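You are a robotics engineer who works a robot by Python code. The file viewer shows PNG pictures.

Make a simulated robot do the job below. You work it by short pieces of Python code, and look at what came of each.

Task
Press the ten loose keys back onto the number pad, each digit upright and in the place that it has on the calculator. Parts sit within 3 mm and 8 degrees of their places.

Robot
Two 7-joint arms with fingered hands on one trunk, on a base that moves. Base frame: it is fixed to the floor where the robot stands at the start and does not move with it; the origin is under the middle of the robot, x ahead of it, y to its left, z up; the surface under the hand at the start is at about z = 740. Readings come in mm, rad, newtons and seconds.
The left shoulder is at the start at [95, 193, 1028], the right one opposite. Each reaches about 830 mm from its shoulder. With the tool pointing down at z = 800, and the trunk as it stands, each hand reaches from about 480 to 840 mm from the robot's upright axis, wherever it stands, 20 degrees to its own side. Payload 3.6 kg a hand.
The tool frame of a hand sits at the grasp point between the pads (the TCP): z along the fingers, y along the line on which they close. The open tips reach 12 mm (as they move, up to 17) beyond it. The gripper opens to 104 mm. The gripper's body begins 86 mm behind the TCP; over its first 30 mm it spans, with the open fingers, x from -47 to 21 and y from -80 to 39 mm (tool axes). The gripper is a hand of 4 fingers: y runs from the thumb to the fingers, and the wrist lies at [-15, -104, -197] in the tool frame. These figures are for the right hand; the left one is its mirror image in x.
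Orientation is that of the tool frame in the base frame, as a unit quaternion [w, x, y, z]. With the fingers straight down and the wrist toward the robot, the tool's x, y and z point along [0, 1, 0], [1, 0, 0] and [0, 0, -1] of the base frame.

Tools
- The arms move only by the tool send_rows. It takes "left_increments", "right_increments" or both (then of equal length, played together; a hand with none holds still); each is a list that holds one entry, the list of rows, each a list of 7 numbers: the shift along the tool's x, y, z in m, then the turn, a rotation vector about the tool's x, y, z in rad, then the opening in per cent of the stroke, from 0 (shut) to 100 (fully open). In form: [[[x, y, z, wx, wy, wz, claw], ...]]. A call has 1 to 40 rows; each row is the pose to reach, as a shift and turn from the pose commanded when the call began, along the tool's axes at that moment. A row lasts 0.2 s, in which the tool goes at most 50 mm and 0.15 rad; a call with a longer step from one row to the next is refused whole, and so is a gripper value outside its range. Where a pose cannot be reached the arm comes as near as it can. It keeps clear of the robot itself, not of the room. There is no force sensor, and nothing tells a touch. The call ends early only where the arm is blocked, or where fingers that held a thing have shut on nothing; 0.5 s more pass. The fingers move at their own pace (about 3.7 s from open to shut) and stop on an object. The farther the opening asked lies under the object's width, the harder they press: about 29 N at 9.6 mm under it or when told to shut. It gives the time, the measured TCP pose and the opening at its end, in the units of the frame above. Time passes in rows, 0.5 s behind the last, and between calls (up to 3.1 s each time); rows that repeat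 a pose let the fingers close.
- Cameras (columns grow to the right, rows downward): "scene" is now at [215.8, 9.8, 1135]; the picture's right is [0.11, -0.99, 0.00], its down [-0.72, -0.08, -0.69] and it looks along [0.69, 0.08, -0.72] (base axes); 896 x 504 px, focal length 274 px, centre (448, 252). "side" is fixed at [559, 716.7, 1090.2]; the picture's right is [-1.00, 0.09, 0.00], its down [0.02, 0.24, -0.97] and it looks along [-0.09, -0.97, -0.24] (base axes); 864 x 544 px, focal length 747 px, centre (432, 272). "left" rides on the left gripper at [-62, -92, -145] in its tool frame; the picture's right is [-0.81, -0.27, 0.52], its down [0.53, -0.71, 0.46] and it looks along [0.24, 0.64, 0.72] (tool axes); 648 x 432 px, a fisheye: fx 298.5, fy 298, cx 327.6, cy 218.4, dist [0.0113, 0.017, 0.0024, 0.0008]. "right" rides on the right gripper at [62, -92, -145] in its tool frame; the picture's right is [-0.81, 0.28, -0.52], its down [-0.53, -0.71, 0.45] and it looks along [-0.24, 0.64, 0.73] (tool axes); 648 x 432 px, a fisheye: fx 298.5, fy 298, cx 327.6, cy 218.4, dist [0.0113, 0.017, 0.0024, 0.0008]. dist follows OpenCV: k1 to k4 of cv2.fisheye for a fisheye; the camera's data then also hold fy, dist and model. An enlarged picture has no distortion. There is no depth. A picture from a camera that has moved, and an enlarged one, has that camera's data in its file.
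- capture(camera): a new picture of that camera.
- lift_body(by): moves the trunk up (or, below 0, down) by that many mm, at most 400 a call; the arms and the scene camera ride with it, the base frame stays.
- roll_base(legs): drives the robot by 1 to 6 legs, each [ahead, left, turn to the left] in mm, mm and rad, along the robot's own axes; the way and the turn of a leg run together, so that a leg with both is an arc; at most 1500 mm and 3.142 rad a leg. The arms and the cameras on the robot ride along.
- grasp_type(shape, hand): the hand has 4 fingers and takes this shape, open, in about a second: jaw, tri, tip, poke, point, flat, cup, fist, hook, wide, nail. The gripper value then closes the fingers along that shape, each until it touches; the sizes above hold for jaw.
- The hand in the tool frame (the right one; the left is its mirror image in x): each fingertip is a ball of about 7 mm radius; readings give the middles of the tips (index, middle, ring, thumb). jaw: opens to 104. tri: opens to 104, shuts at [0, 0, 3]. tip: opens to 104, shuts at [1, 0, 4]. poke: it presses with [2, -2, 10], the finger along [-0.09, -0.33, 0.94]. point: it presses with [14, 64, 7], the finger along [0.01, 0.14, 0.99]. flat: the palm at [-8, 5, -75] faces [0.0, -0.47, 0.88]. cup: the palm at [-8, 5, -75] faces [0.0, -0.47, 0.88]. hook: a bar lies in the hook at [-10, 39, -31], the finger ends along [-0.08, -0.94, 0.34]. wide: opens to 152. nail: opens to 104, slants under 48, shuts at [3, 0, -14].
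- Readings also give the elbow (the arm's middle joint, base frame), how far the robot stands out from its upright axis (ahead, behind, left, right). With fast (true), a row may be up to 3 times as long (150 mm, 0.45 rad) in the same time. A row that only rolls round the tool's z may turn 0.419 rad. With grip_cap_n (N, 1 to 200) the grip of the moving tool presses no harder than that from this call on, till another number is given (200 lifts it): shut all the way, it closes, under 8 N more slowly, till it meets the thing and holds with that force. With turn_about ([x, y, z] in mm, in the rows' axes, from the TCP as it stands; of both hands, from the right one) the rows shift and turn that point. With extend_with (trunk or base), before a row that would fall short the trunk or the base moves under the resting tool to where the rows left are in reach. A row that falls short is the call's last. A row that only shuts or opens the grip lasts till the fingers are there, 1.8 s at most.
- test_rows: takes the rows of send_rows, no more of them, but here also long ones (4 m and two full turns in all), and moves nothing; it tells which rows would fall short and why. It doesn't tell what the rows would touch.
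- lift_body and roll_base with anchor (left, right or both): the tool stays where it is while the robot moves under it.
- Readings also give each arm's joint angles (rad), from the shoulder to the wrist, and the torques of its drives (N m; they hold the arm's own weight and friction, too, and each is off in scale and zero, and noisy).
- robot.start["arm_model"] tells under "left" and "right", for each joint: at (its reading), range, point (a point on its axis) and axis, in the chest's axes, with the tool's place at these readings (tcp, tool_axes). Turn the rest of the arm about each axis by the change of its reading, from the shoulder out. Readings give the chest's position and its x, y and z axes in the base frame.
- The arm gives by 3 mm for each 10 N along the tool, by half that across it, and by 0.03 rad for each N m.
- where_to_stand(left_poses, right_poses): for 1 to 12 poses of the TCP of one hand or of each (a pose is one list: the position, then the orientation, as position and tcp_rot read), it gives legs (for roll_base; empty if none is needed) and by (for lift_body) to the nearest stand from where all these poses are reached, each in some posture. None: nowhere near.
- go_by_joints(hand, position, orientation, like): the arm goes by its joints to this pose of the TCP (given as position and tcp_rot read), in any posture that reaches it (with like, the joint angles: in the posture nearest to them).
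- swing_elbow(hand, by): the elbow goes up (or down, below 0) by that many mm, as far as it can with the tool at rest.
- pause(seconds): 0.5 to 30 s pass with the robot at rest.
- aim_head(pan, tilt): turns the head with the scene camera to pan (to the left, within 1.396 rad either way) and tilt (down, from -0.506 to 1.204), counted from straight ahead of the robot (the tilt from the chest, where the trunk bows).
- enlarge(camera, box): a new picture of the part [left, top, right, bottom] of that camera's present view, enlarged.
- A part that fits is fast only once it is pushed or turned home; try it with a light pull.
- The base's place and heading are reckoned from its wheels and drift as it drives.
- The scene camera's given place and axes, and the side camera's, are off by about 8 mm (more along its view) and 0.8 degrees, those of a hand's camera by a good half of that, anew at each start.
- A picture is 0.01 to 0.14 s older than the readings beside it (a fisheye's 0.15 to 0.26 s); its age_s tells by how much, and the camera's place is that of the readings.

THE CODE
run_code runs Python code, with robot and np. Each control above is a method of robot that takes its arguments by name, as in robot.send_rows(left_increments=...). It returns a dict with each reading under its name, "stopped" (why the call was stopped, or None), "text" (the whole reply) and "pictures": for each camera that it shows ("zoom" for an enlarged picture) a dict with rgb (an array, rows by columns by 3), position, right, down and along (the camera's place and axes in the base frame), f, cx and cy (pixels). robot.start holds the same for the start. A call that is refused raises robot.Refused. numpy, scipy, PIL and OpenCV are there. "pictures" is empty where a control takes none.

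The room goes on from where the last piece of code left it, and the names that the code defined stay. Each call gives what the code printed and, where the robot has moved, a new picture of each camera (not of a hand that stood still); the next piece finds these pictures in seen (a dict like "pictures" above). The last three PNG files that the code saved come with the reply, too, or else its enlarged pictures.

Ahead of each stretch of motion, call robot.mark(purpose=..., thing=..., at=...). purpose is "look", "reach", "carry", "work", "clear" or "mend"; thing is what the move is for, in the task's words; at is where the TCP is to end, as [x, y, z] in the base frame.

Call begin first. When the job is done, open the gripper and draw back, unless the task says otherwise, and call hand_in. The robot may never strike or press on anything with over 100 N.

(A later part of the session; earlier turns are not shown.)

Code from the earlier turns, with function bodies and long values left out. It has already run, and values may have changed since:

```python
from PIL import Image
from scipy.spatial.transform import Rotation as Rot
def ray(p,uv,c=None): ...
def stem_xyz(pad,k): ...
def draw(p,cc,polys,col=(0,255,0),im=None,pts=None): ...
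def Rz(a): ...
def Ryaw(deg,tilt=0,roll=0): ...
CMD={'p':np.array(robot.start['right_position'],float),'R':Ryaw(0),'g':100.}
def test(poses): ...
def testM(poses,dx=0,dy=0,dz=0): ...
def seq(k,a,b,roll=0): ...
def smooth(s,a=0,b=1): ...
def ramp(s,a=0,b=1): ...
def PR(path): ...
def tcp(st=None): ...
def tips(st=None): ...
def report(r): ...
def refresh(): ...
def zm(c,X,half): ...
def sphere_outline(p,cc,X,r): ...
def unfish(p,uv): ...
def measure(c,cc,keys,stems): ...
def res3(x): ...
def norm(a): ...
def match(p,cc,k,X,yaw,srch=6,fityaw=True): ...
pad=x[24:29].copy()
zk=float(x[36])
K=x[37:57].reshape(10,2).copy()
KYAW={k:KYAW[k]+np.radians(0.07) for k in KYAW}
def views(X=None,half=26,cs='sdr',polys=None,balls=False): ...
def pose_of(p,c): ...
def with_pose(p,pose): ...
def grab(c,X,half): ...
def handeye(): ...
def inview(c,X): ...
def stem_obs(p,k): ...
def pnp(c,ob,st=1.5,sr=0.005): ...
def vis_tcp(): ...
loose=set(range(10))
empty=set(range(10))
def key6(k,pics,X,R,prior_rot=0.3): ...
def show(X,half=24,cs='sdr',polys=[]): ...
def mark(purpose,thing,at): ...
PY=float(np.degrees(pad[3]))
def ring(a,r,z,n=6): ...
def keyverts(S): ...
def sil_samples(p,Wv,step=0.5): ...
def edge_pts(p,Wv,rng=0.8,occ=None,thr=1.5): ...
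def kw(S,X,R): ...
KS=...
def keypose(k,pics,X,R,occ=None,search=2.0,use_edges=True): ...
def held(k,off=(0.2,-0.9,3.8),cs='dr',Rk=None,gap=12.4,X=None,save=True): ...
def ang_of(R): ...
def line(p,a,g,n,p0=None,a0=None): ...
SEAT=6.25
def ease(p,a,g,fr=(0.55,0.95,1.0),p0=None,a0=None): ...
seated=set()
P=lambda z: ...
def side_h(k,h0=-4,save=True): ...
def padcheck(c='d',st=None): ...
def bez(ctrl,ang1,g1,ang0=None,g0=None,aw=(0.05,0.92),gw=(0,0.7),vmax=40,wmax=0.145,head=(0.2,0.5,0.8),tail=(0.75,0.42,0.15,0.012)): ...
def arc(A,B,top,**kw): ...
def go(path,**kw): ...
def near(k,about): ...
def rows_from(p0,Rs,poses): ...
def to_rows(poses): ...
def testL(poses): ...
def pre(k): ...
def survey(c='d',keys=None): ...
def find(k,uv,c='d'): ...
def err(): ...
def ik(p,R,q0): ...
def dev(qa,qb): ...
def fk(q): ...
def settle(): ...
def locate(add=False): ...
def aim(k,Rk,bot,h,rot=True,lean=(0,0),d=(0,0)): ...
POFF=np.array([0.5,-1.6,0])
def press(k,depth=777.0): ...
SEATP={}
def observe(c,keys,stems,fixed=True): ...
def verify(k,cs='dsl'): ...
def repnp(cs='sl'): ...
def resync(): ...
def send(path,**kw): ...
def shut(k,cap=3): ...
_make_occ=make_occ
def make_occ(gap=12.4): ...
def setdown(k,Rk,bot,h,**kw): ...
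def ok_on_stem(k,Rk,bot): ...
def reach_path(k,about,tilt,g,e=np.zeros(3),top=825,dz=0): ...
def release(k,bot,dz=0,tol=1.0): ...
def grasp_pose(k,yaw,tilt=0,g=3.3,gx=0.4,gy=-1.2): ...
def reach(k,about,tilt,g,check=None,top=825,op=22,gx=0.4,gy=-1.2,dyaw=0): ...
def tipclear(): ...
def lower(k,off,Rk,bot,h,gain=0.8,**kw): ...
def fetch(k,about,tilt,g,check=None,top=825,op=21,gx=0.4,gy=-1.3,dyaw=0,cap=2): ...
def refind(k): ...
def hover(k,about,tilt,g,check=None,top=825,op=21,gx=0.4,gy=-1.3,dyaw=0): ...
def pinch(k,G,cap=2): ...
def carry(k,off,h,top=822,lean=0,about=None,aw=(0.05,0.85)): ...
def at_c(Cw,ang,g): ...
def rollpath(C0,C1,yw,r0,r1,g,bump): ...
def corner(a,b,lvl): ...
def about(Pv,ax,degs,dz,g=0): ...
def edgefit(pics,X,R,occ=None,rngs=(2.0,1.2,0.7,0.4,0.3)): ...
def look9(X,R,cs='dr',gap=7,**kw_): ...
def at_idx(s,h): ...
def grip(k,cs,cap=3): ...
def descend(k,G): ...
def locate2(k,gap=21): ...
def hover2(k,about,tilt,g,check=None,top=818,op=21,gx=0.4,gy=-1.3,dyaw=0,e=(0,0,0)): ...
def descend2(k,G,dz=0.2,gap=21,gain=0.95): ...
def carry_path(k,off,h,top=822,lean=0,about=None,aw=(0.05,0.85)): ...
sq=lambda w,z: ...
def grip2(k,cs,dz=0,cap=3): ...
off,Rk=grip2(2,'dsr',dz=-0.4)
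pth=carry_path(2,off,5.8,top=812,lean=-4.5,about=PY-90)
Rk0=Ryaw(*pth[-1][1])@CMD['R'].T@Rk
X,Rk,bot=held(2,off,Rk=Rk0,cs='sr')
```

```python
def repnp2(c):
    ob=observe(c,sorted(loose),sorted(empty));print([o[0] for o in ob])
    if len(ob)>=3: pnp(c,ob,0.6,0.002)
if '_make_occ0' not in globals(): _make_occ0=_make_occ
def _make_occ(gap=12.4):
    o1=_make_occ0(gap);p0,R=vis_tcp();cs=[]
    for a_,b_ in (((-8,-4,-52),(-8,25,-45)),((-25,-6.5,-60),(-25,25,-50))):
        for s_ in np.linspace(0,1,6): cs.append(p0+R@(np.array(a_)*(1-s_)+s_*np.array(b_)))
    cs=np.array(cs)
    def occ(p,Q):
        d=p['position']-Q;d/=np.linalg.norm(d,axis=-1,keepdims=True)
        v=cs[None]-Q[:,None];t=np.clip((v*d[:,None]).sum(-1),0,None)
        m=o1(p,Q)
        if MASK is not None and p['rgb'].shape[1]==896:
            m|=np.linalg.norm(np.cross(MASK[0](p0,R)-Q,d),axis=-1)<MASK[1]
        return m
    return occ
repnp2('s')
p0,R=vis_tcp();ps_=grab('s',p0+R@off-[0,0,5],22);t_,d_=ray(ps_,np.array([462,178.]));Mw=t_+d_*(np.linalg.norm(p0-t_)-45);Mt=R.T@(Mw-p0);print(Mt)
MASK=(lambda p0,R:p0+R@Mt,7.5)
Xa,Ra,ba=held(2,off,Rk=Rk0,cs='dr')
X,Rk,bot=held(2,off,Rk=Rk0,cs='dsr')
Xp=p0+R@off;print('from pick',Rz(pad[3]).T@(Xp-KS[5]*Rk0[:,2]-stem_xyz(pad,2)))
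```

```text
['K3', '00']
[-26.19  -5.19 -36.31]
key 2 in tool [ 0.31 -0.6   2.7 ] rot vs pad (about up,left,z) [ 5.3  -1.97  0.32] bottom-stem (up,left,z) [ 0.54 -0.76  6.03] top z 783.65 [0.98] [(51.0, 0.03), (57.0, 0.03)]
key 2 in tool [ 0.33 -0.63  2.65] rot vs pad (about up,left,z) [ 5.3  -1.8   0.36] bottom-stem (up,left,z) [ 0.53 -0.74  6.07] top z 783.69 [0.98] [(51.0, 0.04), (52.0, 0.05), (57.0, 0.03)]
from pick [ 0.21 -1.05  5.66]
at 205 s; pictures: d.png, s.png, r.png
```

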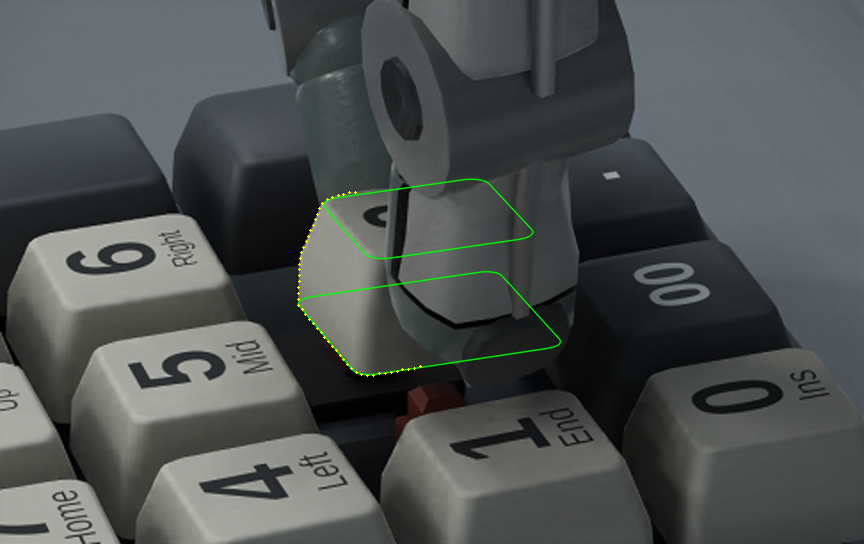

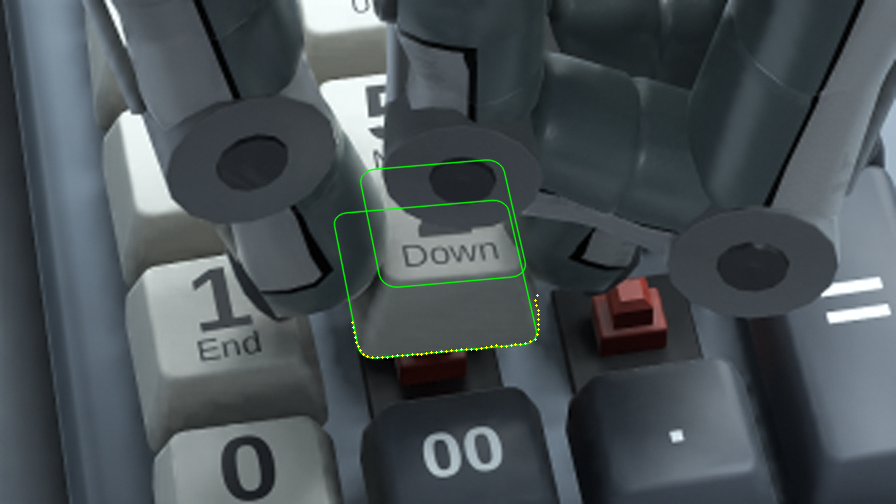

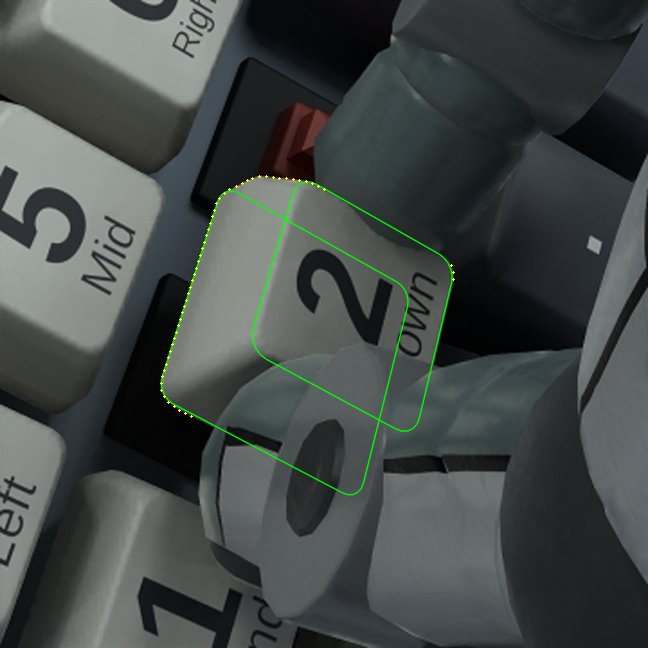

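```python
p,R=vis_tcp();off=R.T@(X-p);CS='dsr'
X,Rk,bot=lower(2,off,Rk,bot,3.6,gain=0.9,rot=False)
```

```text
correction [-0.64  0.5  -2.47] [0. 0. 0.]
t 205.4 stopped None pos [545.4  96.1 783.7] err [-0.08  0.5  -0.27] roterr deg [ 0.11  0.03 -0.22] gap 10.0
  tips [[0.9, 13.2, 4.1], [-7.6, -3.7, -52.8], [-25.2, -6.3, -61.1], [-0.2, -12.5, 3.1]] 
  q [2.265, -0.044, -1.761, 1.436, 1.459, -1.916, 2.775] tau [14.73, 0.28, 7.24, -0.24, -0.23, -0.62, 0.19] chest [124.2, 47.1, 1040.2]
pnp r 9 shift [ 0.81 -1.96  1.28] [-0.28  0.02  0.06] K3:0.01 CE:0.01 div:0.04 P4:0.01 P5:0.01 P7:0.04 P8:0.02 P9:0.01 P6:0.03
vis tcp [545.57  93.84 783.97] minus cmd [ 0.09 -1.76 -0.  ] [ 0.18  0.12 -0.19]
key 2 in tool [ 0.34 -0.62  2.66] rot vs pad (about up,left,z) [ 5.28 -1.81  0.35] bottom-stem (up,left,z) [-0.42 -0.61  3.74] top z 781.36 [0.98] [(51.0, 0.04), (52.0, 0.05), (57.0, 0.02)]
index, thumb above key tops [-3.33, -0.23]
at 206 s; pictures: scene, side, d.png, s.png, r.png
```

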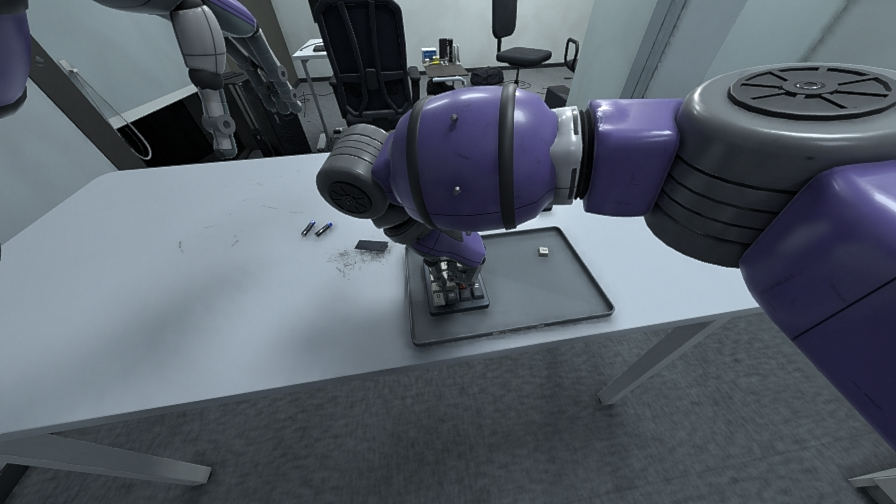

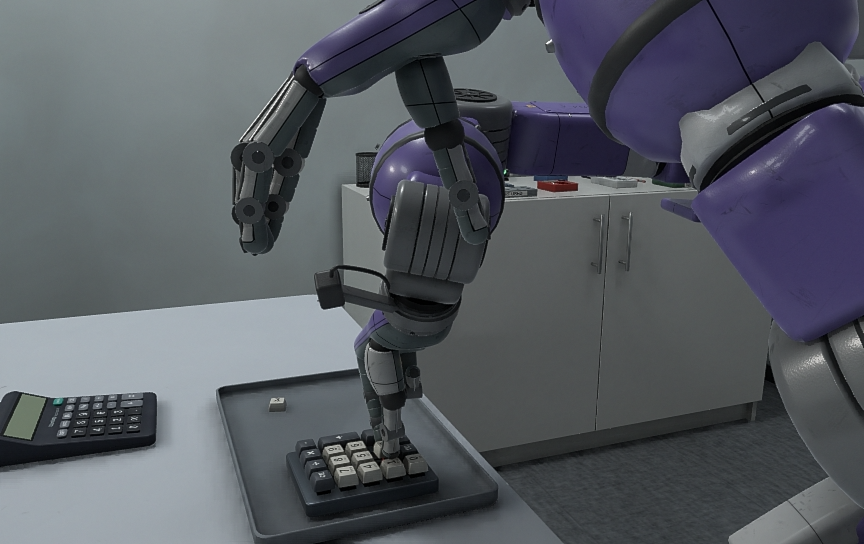

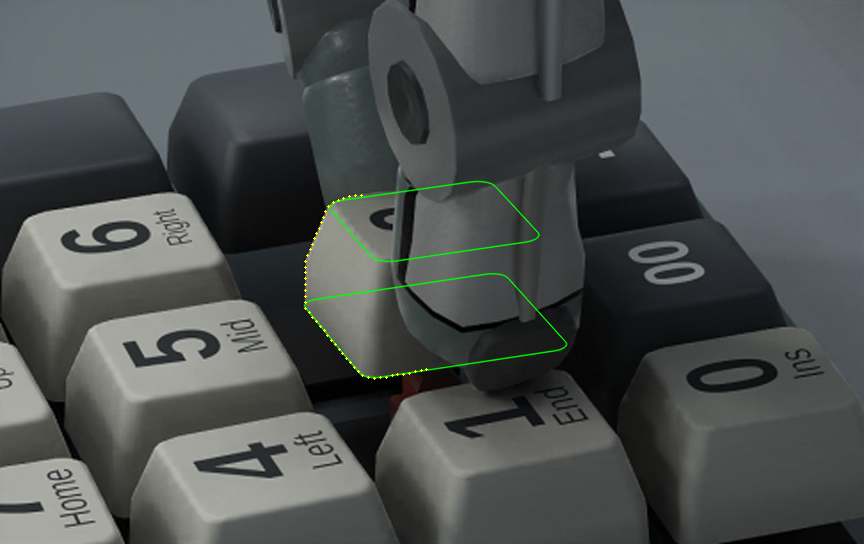

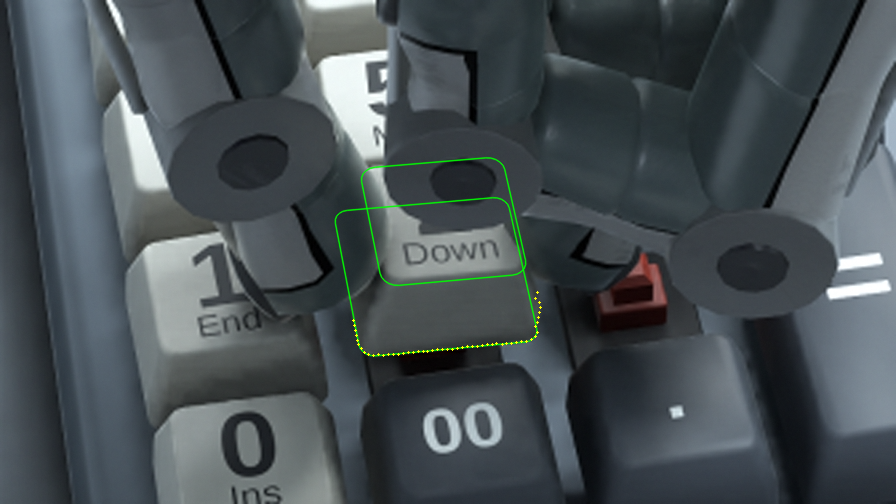

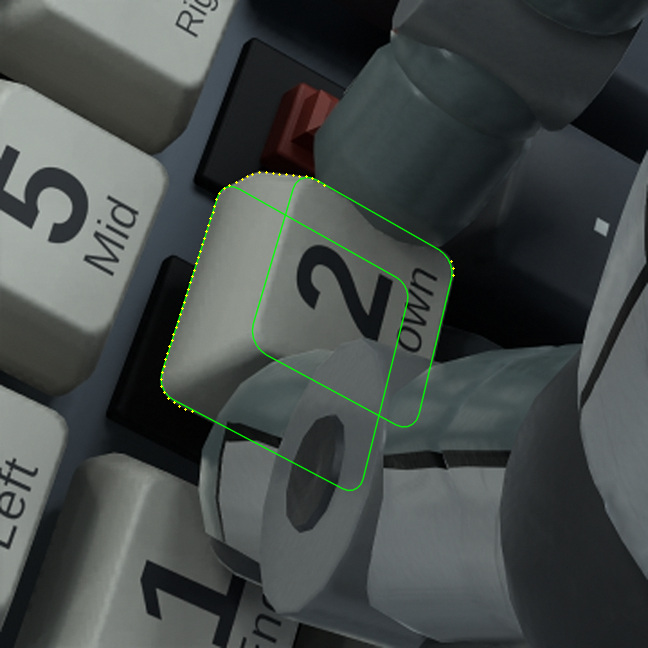

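```python
X,Rk,bot=lower(2,off,Rk,bot,3.45,gain=0.85,rot=False)
```

```text
correction [ 0.2   0.6  -0.29] [0. 0. 0.]
t 206.5 stopped None pos [545.9  96.2 782.3] err [ 0.22 -0.   -1.37] roterr deg [ 0.11  0.03 -0.22] gap 10.1
  tips [[0.9, 13.2, 4.1], [-7.6, -3.7, -52.8], [-25.2, -6.3, -61.1], [-0.2, -12.5, 3.1]] 
  q [2.262, -0.049, -1.763, 1.431, 1.457, -1.916, 2.775] tau [14.44, -0.62, 7.24, -0.68, -0.25, -0.54, 0.12] chest [124.2, 47.1, 1040.2]
pnp r 9 shift [ 0.48 -1.11  1.17] [-0.29 -0.02  0.07] K3:0.01 CE:0.01 div:0.02 P4:0.02 P5:0.01 P7:0.04 P8:0.02 P9:0.01 P6:0.02
vis tcp [545.47  95.25 783.2 ] minus cmd [-0.21 -0.95 -0.48] [ 0.21  0.09 -0.19]
key 2 in tool [-0.36  0.38  4.18] rot vs pad (about up,left,z) [ 4.17 -3.26  0.94] bottom-stem (up,left,z) [-0.59 -0.26  1.38] top z 779.00 [-0.02  0.97] [(29.0, 0.16), (23.0, 0.11), (53.0, 0.03)]
index, thumb above key tops [-4.1, -0.99]
at 207 s; pictures: scene, side, d.png, s.png, r.png
```

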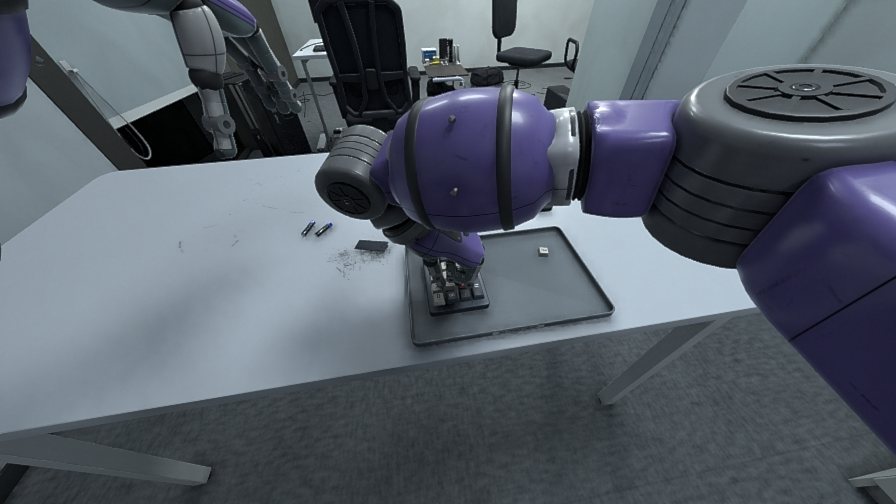

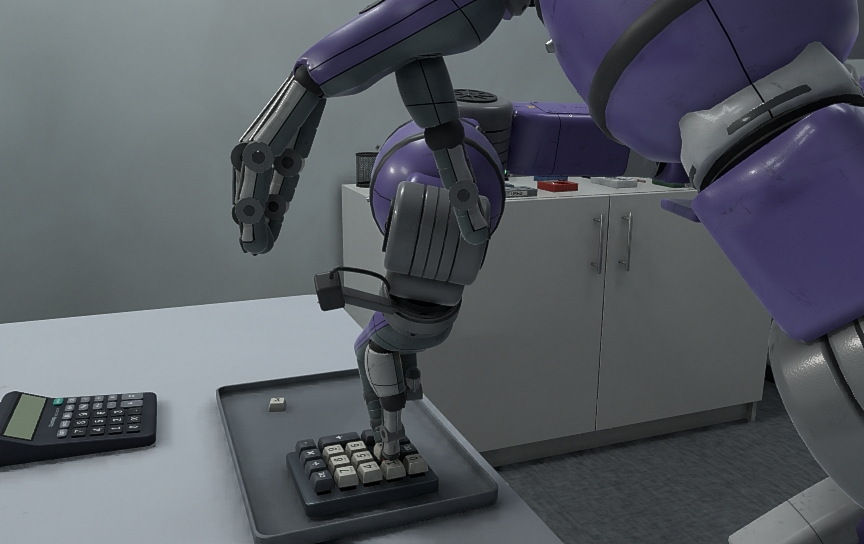

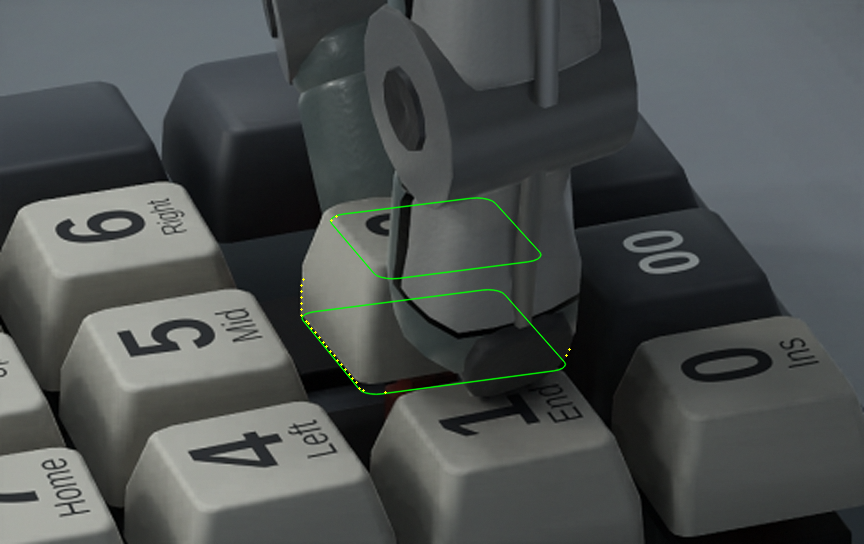

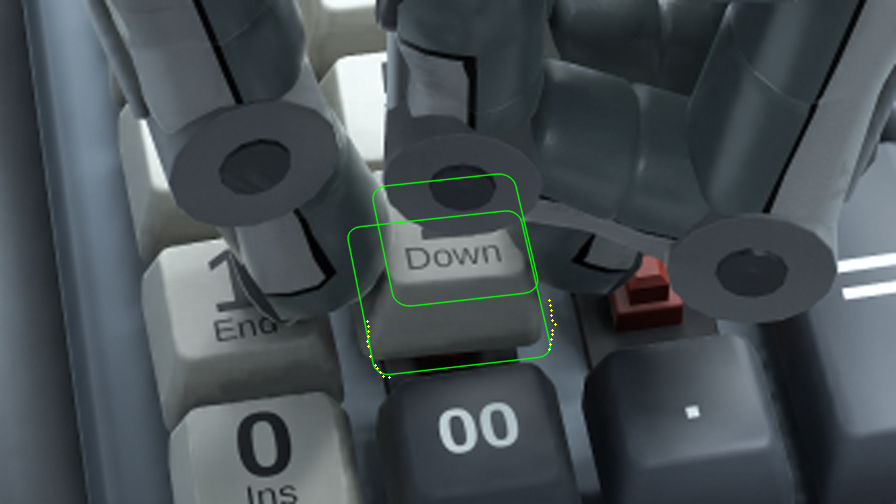

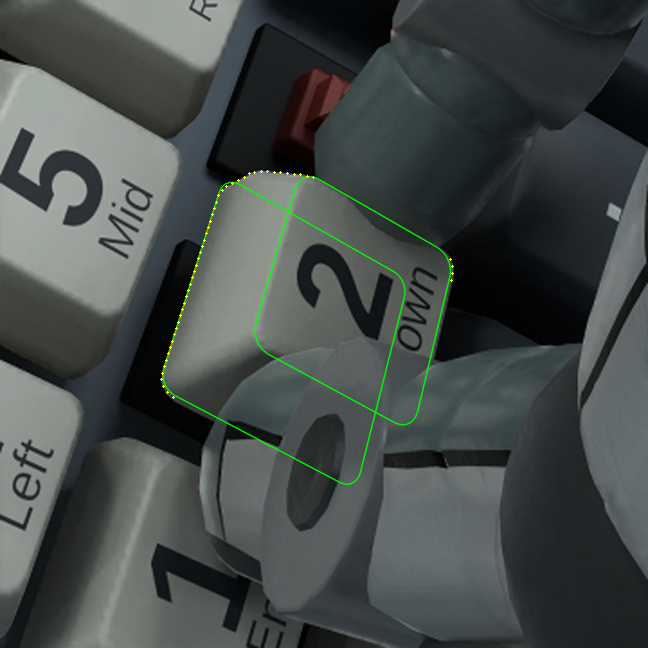

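```python
def held0(k,off=None,cs='dr',Rk=None,gap=12.4,X=None):
    p0,R=vis_tcp();X=p0+R@np.array(off) if X is None else X
    pics=[grab(c,X-[0,0,5],22) for c in cs]
    X,Rk,sc,ee,E=keypose(k,pics,X,Rz(pad[3]) if Rk is None else Rk,make_occ(gap),search=0)
    Rp=Rz(pad[3]);bot=X-KS[5]*Rk[:,2]
    print('key',k,'in tool',R.T@(X-p0),'rot vs pad',np.degrees(Rot.from_matrix(Rp.T@Rk).as_rotvec()),'bottom-stem (up,left,z)',Rp.T@(bot-stem_xyz(pad,k)),'top z %.2f'%X[2],np.array(sc),[tuple(map(float,e)) if e else None for e in ee])
    for c,p,e in zip(cs,pics,E):
        Wv=kw(KS,X,Rk);Image.fromarray(draw(p,None,[Wv[24:48],Wv[72:]],pts=e)).save(c+'.png')
    return X,Rk,bot
X,Rk,bot=held0(2,off,'dsr',Rk0)
```

```text
key 2 in tool [ 0.32 -0.5   2.7 ] rot vs pad [ 5.46 -1.77  0.25] bottom-stem (up,left,z) [-0.14  0.68  2.93] top z 780.55 [0.98] [(46.0, 0.08), (53.0, 0.05), (57.0, 0.03)]
at 207 s; pictures: d.png, s.png, r.png
```

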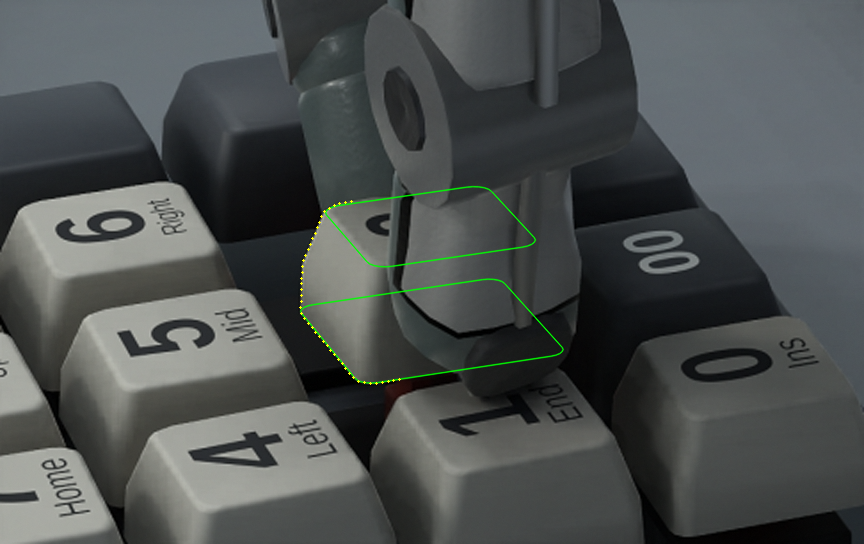

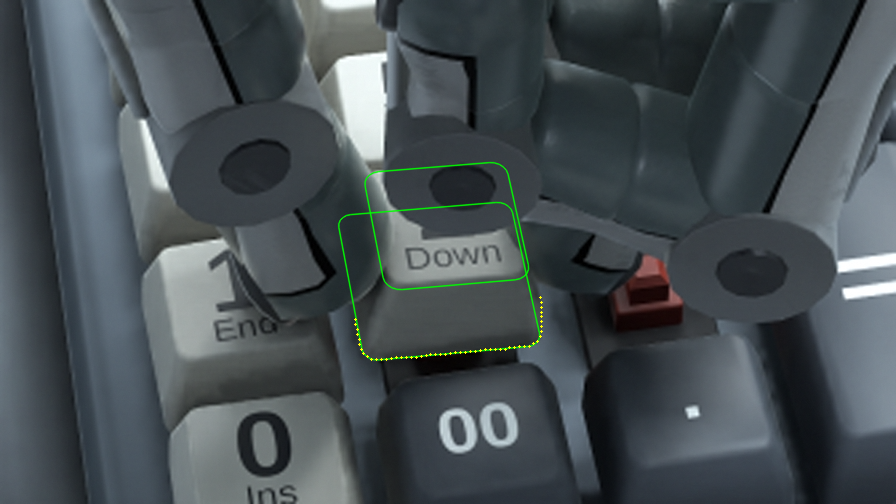

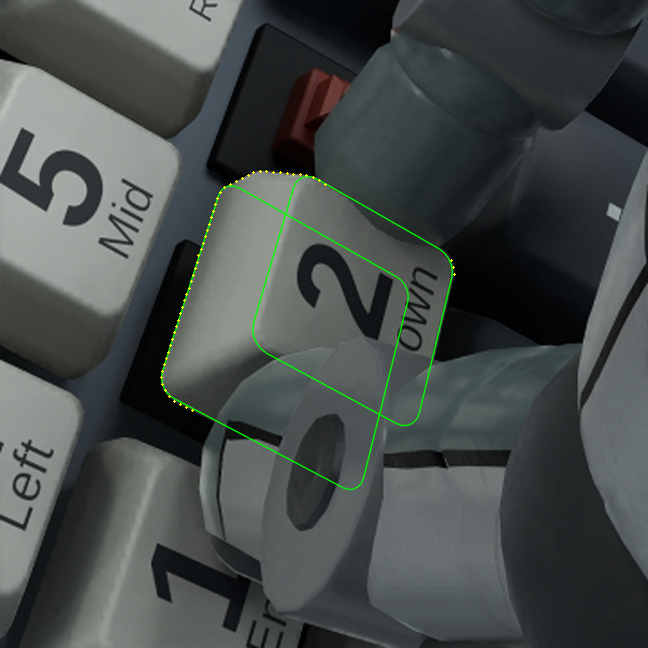

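```python
r=send([(CMD['p'],CMD['ang'],19)]);empty.discard(2);locate()
X,Rk,bot=held0(2,cs='dsr',X=stem_xyz(pad,2)+[0,0,7.5],gap=17);print(ok_on_stem(2,Rk,bot))
```

```text
t 208.2 stopped None pos [545.9  96.2 782.3] err [ 0.22 -0.   -1.37] roterr deg [ 0.11  0.03 -0.22] gap 19.2
  tips [[1.6, 16.6, 5.3], [-7.6, -3.7, -52.8], [-25.2, -6.3, -61.1], [-0.6, -18.8, 2.2]] 
  q [2.262, -0.049, -1.763, 1.431, 1.457, -1.916, 2.775] tau [14.55, -0.04, 7.19, -0.45, -0.2, -0.64, 0.15] chest [124.2, 47.1, 1040.2]
pnp r 9 shift [ 0.48 -1.21  1.19] [-0.29 -0.01  0.08] K3:0.01 CE:0.01 div:0.02 P4:0.02 P5:0.01 P7:0.04 P8:0.02 P9:0.01 P6:0.02
vis tcp [545.52  95.19 783.22] minus cmd [-0.15 -1.02 -0.45] [ 0.21  0.09 -0.2 ]
key 2 in tool [ 0.74 -0.39  8.05] rot vs pad [ 0.5  -0.72  2.61] bottom-stem (up,left,z) [ 0.14  0.06 -2.43] top z 775.23 [0.97 0.97 0.98] [(33.0, 0.07), (55.0, 0.09), (95.0, 0.06)]
True
at 208 s; pictures: scene, right, side, d.png, s.png, r.png
```

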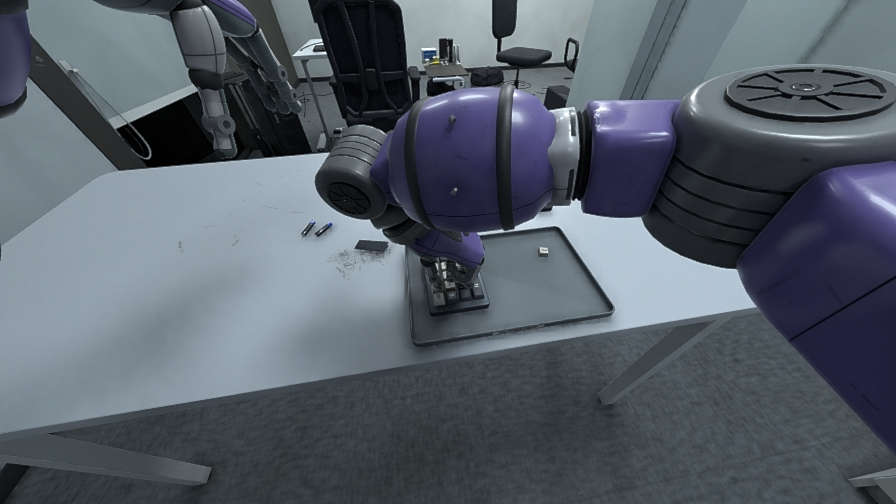

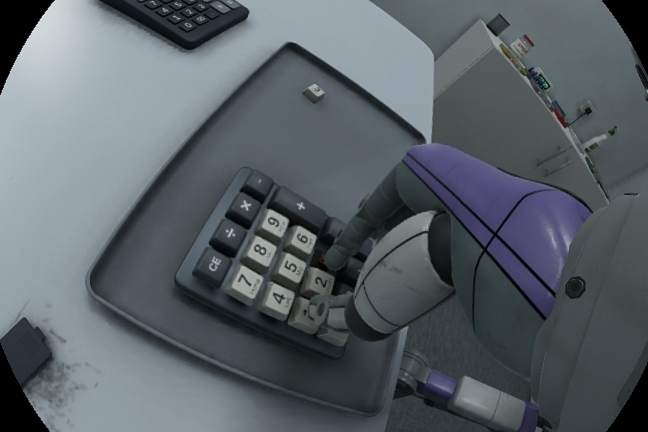

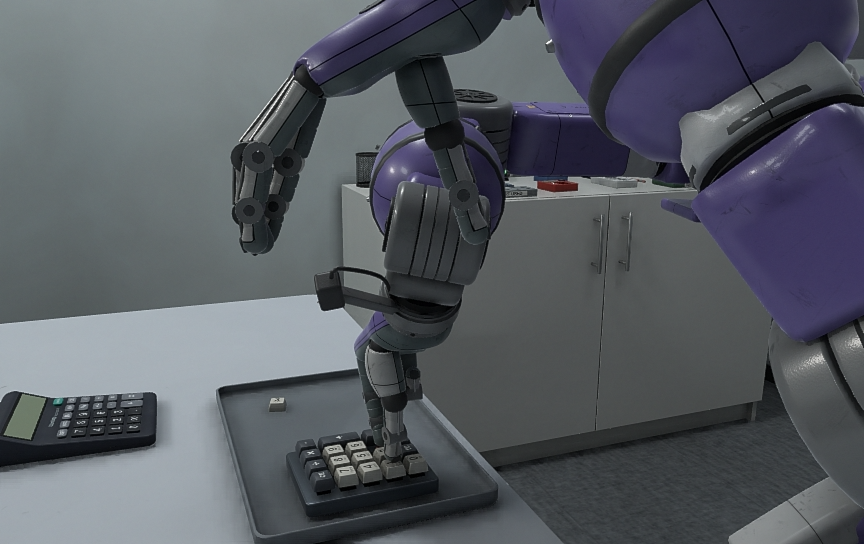

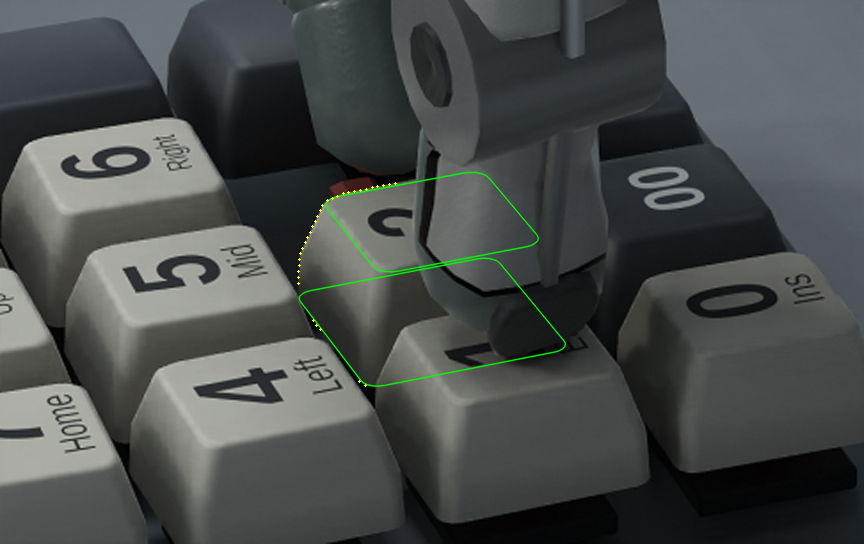

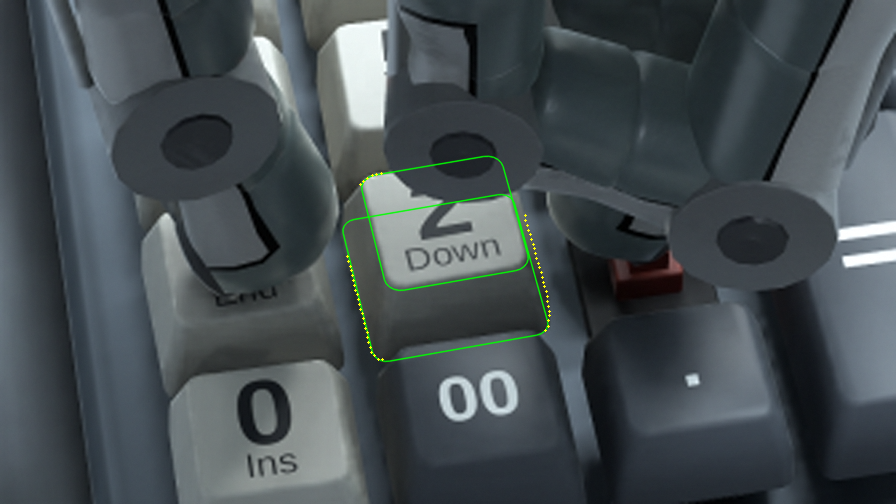

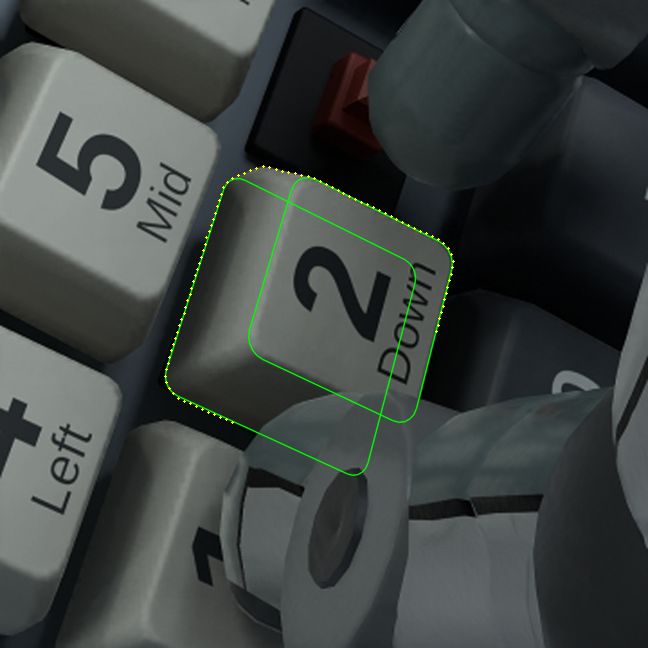

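```python
MASK=None
press(2)
Image.fromarray(grab('s',stem_xyz(pad,2)+[0,0,5],26)['rgb']).save('s.png')
print(robot.start['arm_model']['right'])
```

```text
t 211.0 stopped None pos [545.5  94.5 779.9] err [-0.58 -1.24  2.9 ] roterr deg [ 0.15 -0.21 -0.1 ] gap 0.0
  tips [[2.3, 2.5, 3.9], [-7.5, -2.7, -55.0], [-24.9, -4.8, -61.4], [-1.1, -8.0, 3.3]] 
  q [2.225, -0.089, -1.754, 1.403, 1.377, -1.993, 2.745] tau [11.38, -0.96, 5.88, -0.05, 0.37, 0.24, -0.02] chest [123.8, 46.9, 1040.6]
pressed: bottom edge -0.02
{'at': [2.26893, 0.78854, -0.81734, 1.71356, -1.94622, 1.91445, -2.43735], 'range': [[-1.15192, 2.96706], [-0.40143, 2.56563], [-2.56563, 2.56563], [0.03491, 2.51327], [-2.86234, 2.86234], [-2.00713, 2.00713], [-3.00197, 3.00197]], 'point': [[20.0, -124.6, 0.0], [20.0, -192.6, 0.0], [70.5, -259.0, 42.4], [187.2, -398.9, 166.3], [191.6, -361.1, 255.2], [168.1, -241.7, 408.6], [220.9, -241.7, 393.0]], 'axis': [[0.0, -1.0, 0.0], [0.6427, 0.0, -0.7661], [0.54, -0.7093, 0.453], [-0.8405, -0.4822, 0.2468], [-0.1198, 0.6098, 0.7835], [-0.1834, 0.762, -0.6211], [0.959, -0.0001, -0.2833]], 'slides': [False, False, False, False, False, False, False], 'tcp': [369.5, -226.7, 312.3], 'tool_axes': [[0.0001, 1.0, -0.0002], [0.8034, 0.0001, 0.5954], [0.5954, -0.0002, -0.8034]]}
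at 211 s; pictures: scene, right, side, d.png, s.png
```

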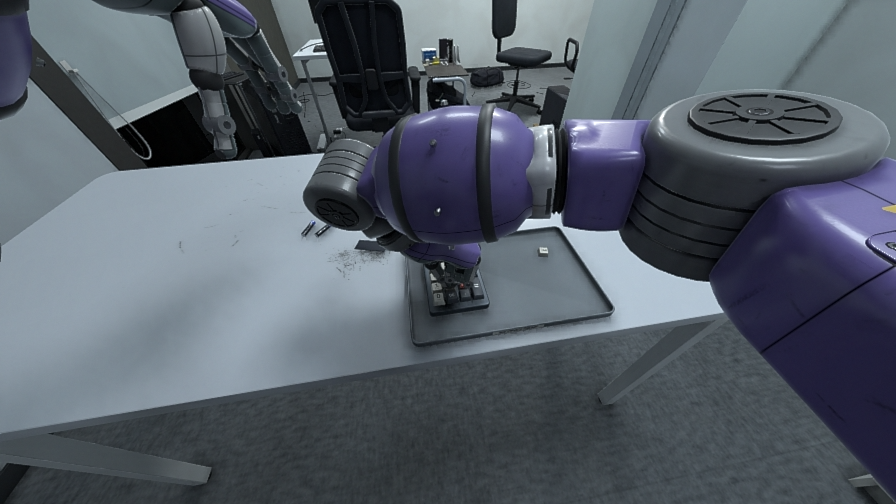

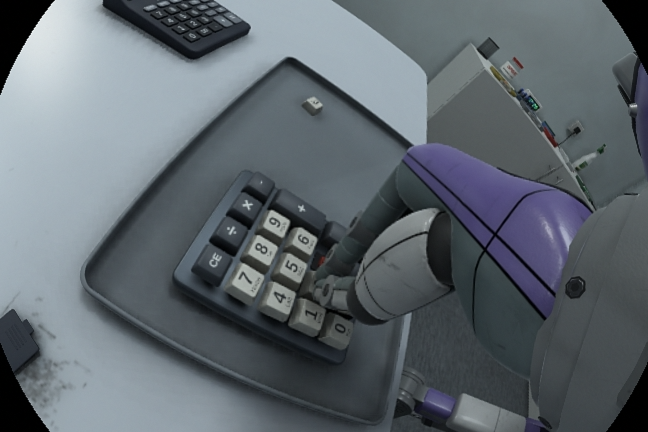

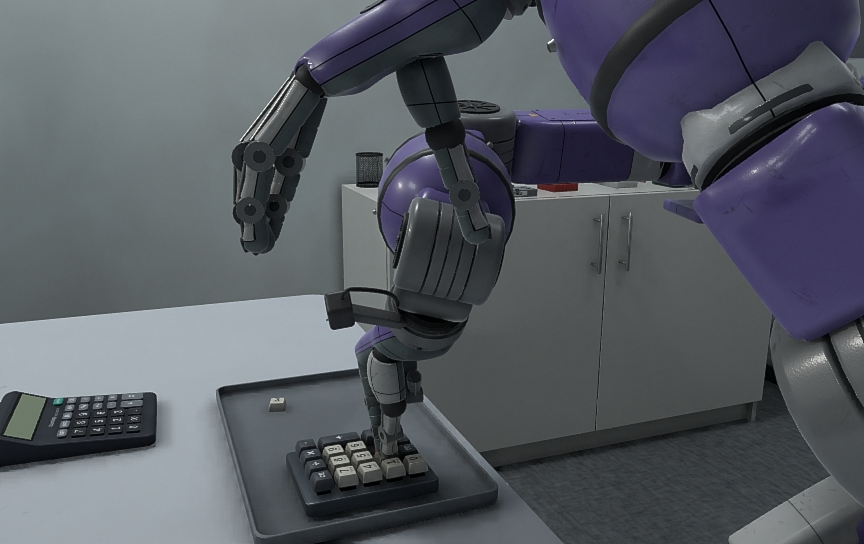

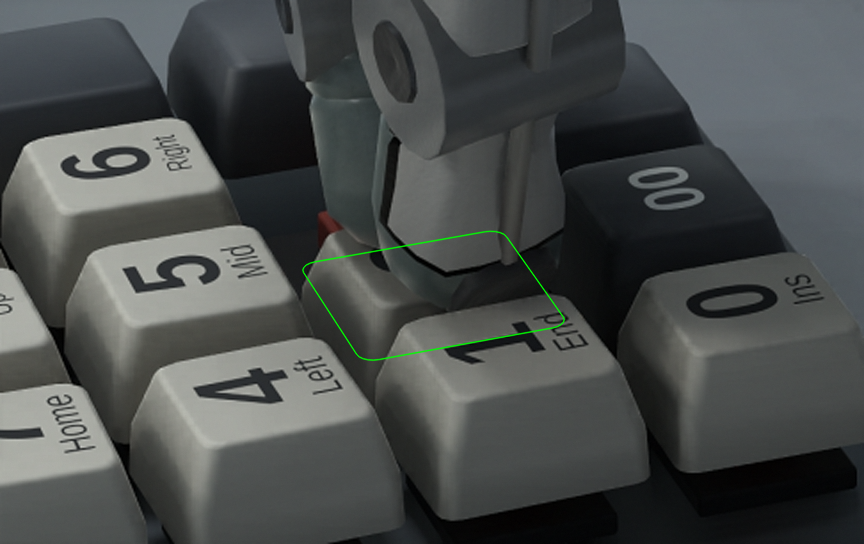

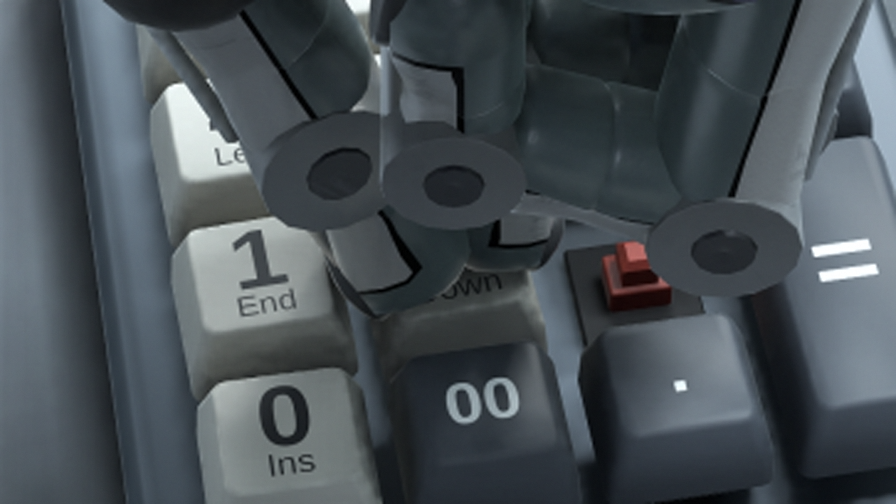

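```python
sp1=SEATP[1];print(sp1);locate();verify(1,'dsr');SEATP[1]=sp1
p,R=vis_tcp();print('key centre in tool while pressing',R.T@(stem_xyz(pad,2)+[0,0,4.2]-p),POFF)
seated.add(2)
for about,pl in ((-89.6,16.3),(0.4,106.3)):
    yw=near(3,about);G=grasp_pose(3,yw,0,3.6);B=stem_xyz(pad,3)+[0,0,18]
    pth=[(CMD['p']+[0,0,7],CMD['ang'],0),(CMD['p']+[0,0,30],CMD['ang'],0),((CMD['p']+G)/2+[0,0,45],[(yw-73.7)/2,0,0],20),(G+[0,0,50],[yw,0,0],20),(G,[yw,0,0],20),(G+[0,0,45],[yw+5,0,0],0),((G+B)/2+[0,0,35],[(yw+pl)/2,0,0],0),(B+[0,0,20],[pl,1.5,0],0),(B,[pl,1.5,0],0),(B-[0,0,8],[pl,0,0],0)]
    print(about,test(PR(pth)))
```

```text
(array([539.79, 116.58, 773.99]), np.float64(0.31203681004314404))
pnp r 9 shift [ 2.66 -2.47 -1.64] [-0.04  0.12  0.2 ] CE:0.04 div:0.04 P4:0.01 P5:0.03 P7:0.01 P8:0.06 P9:0.01 P6:0.03 P0:0.05
vis tcp [545.8   94.2  780.78] minus cmd [-0.28 -1.54  3.78] [-0.07 -0.05 -0.22]
key 1 not seen twice [np.float64(0.8238378563703233), np.float64(0.7663503385051276), np.float64(0.8465688936067273)]
key centre in tool while pressing [ 0.76 -2.09  8.83] [ 0.5 -1.6  0. ]
-89.6 every row is in reach
right fingertips at the last pose, as now bent (base frame): [[554.0, 79.0, 773.0], [551.0, 68.0, 832.0], [553.0, 51.0, 839.0], [544.0, 73.0, 774.0]]
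0.4 every row is in reach
right fingertips at the last pose, as now bent (base frame): [[548.0, 79.0, 773.0], [560.0, 76.0, 832.0], [577.0, 78.0, 839.0], [554.0, 69.0, 774.0]]
at 211 s; pictures: scene, side, 2874_zoom.png, 2875_zoom.png, 2876_zoom.png
```

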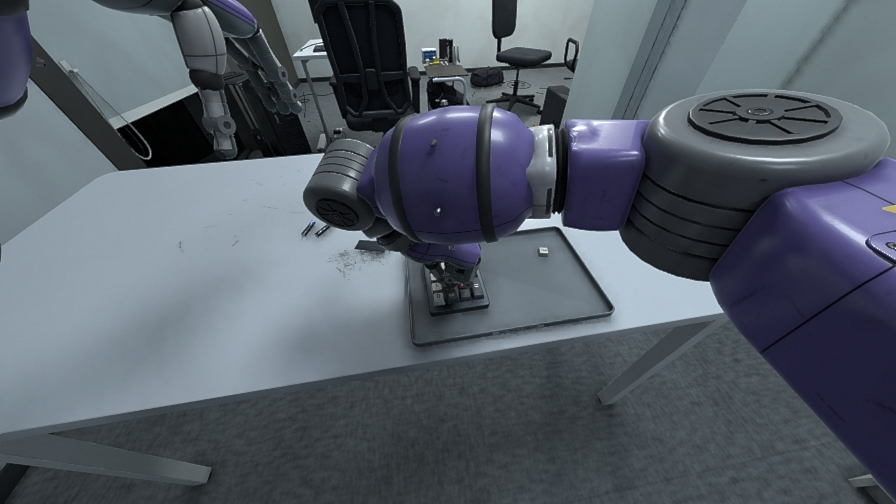

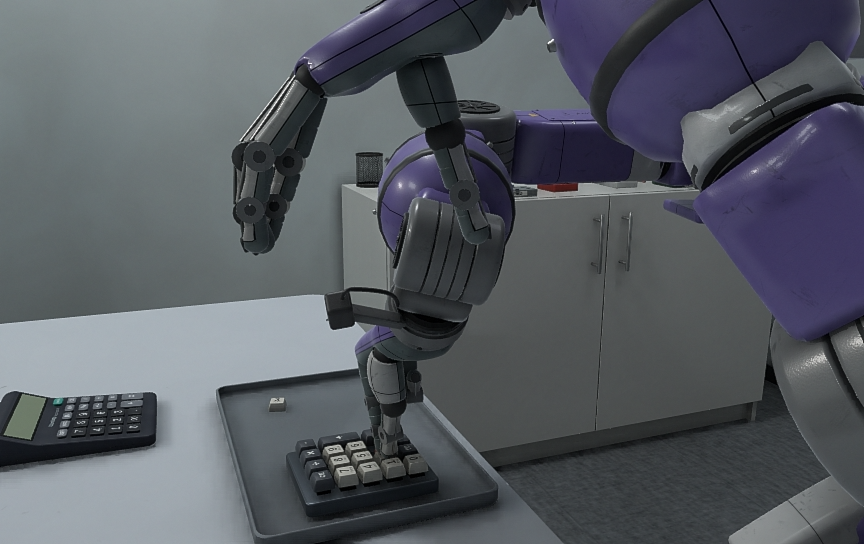

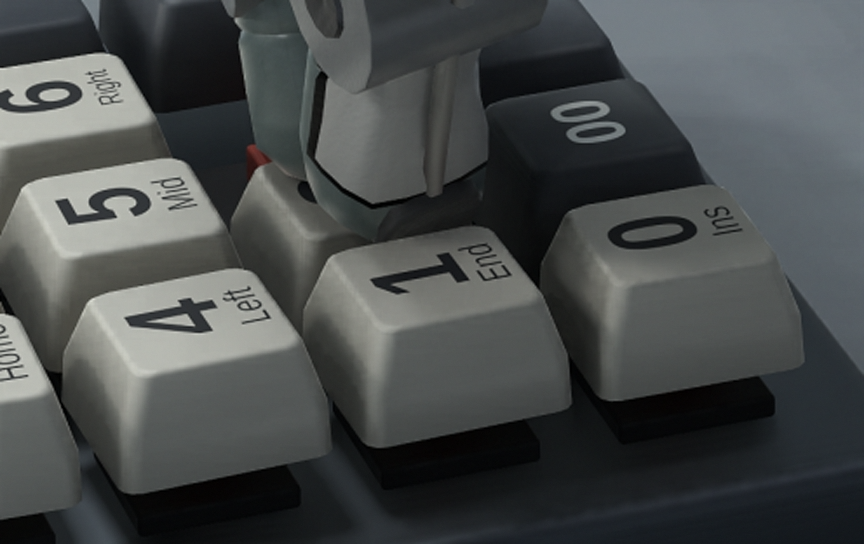

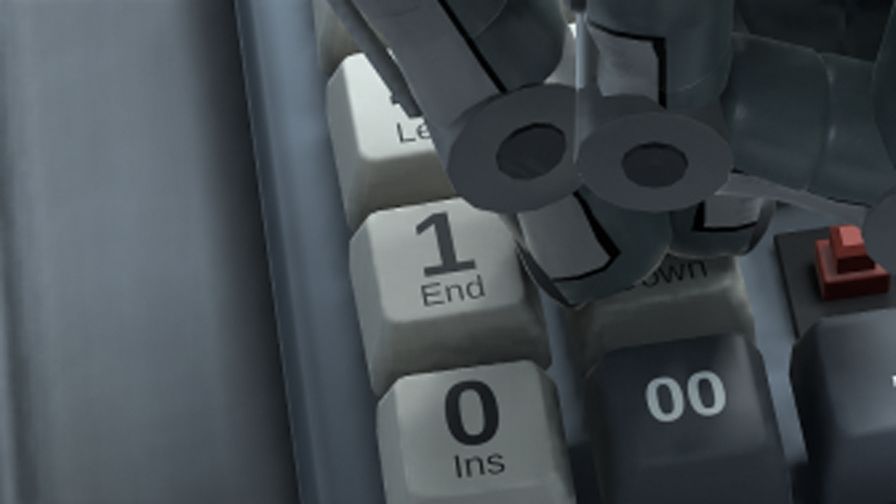

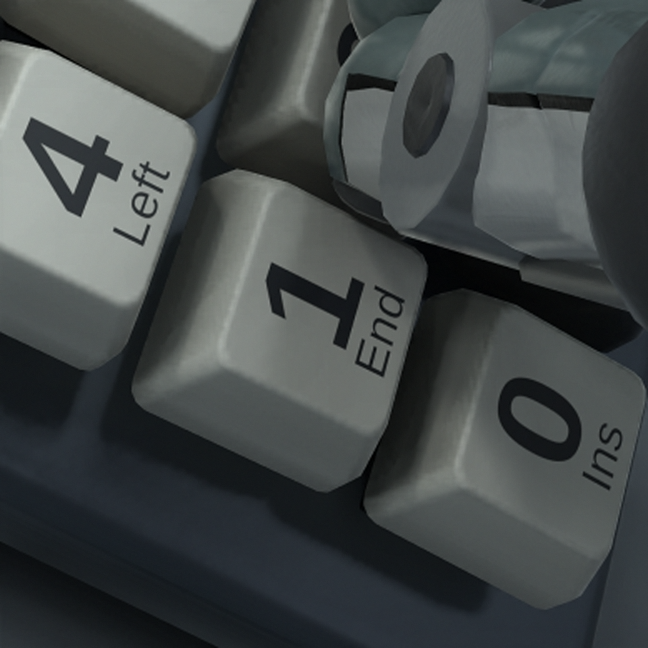

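```python
seated.discard(1);seated.discard(2)
X1=held0(1,cs='dsr',X=stem_xyz(pad,1)+[0,0,SEAT],gap=5)
seated.add(1);seated.add(2)
print(side_h(1),side_h(4),side_h(0))
Image.fromarray(grab('s',(stem_xyz(pad,1)+stem_xyz(pad,2))/2+[0,0,6],14)['rgb']).save('s.png')
```

```text
key 1 in tool [  0.49 -23.22   6.75] rot vs pad [ 0.31 -0.98  1.97] bottom-stem (up,left,z) [-0.02  0.18 -3.67] top z 773.99 [0.96 0.95 0.95] [(123.0, 0.07), (80.0, 0.09), (144.0, 0.07)]
-3.72 -3.72 -3.7
at 211 s; pictures: r.png, d.png, s.png
```

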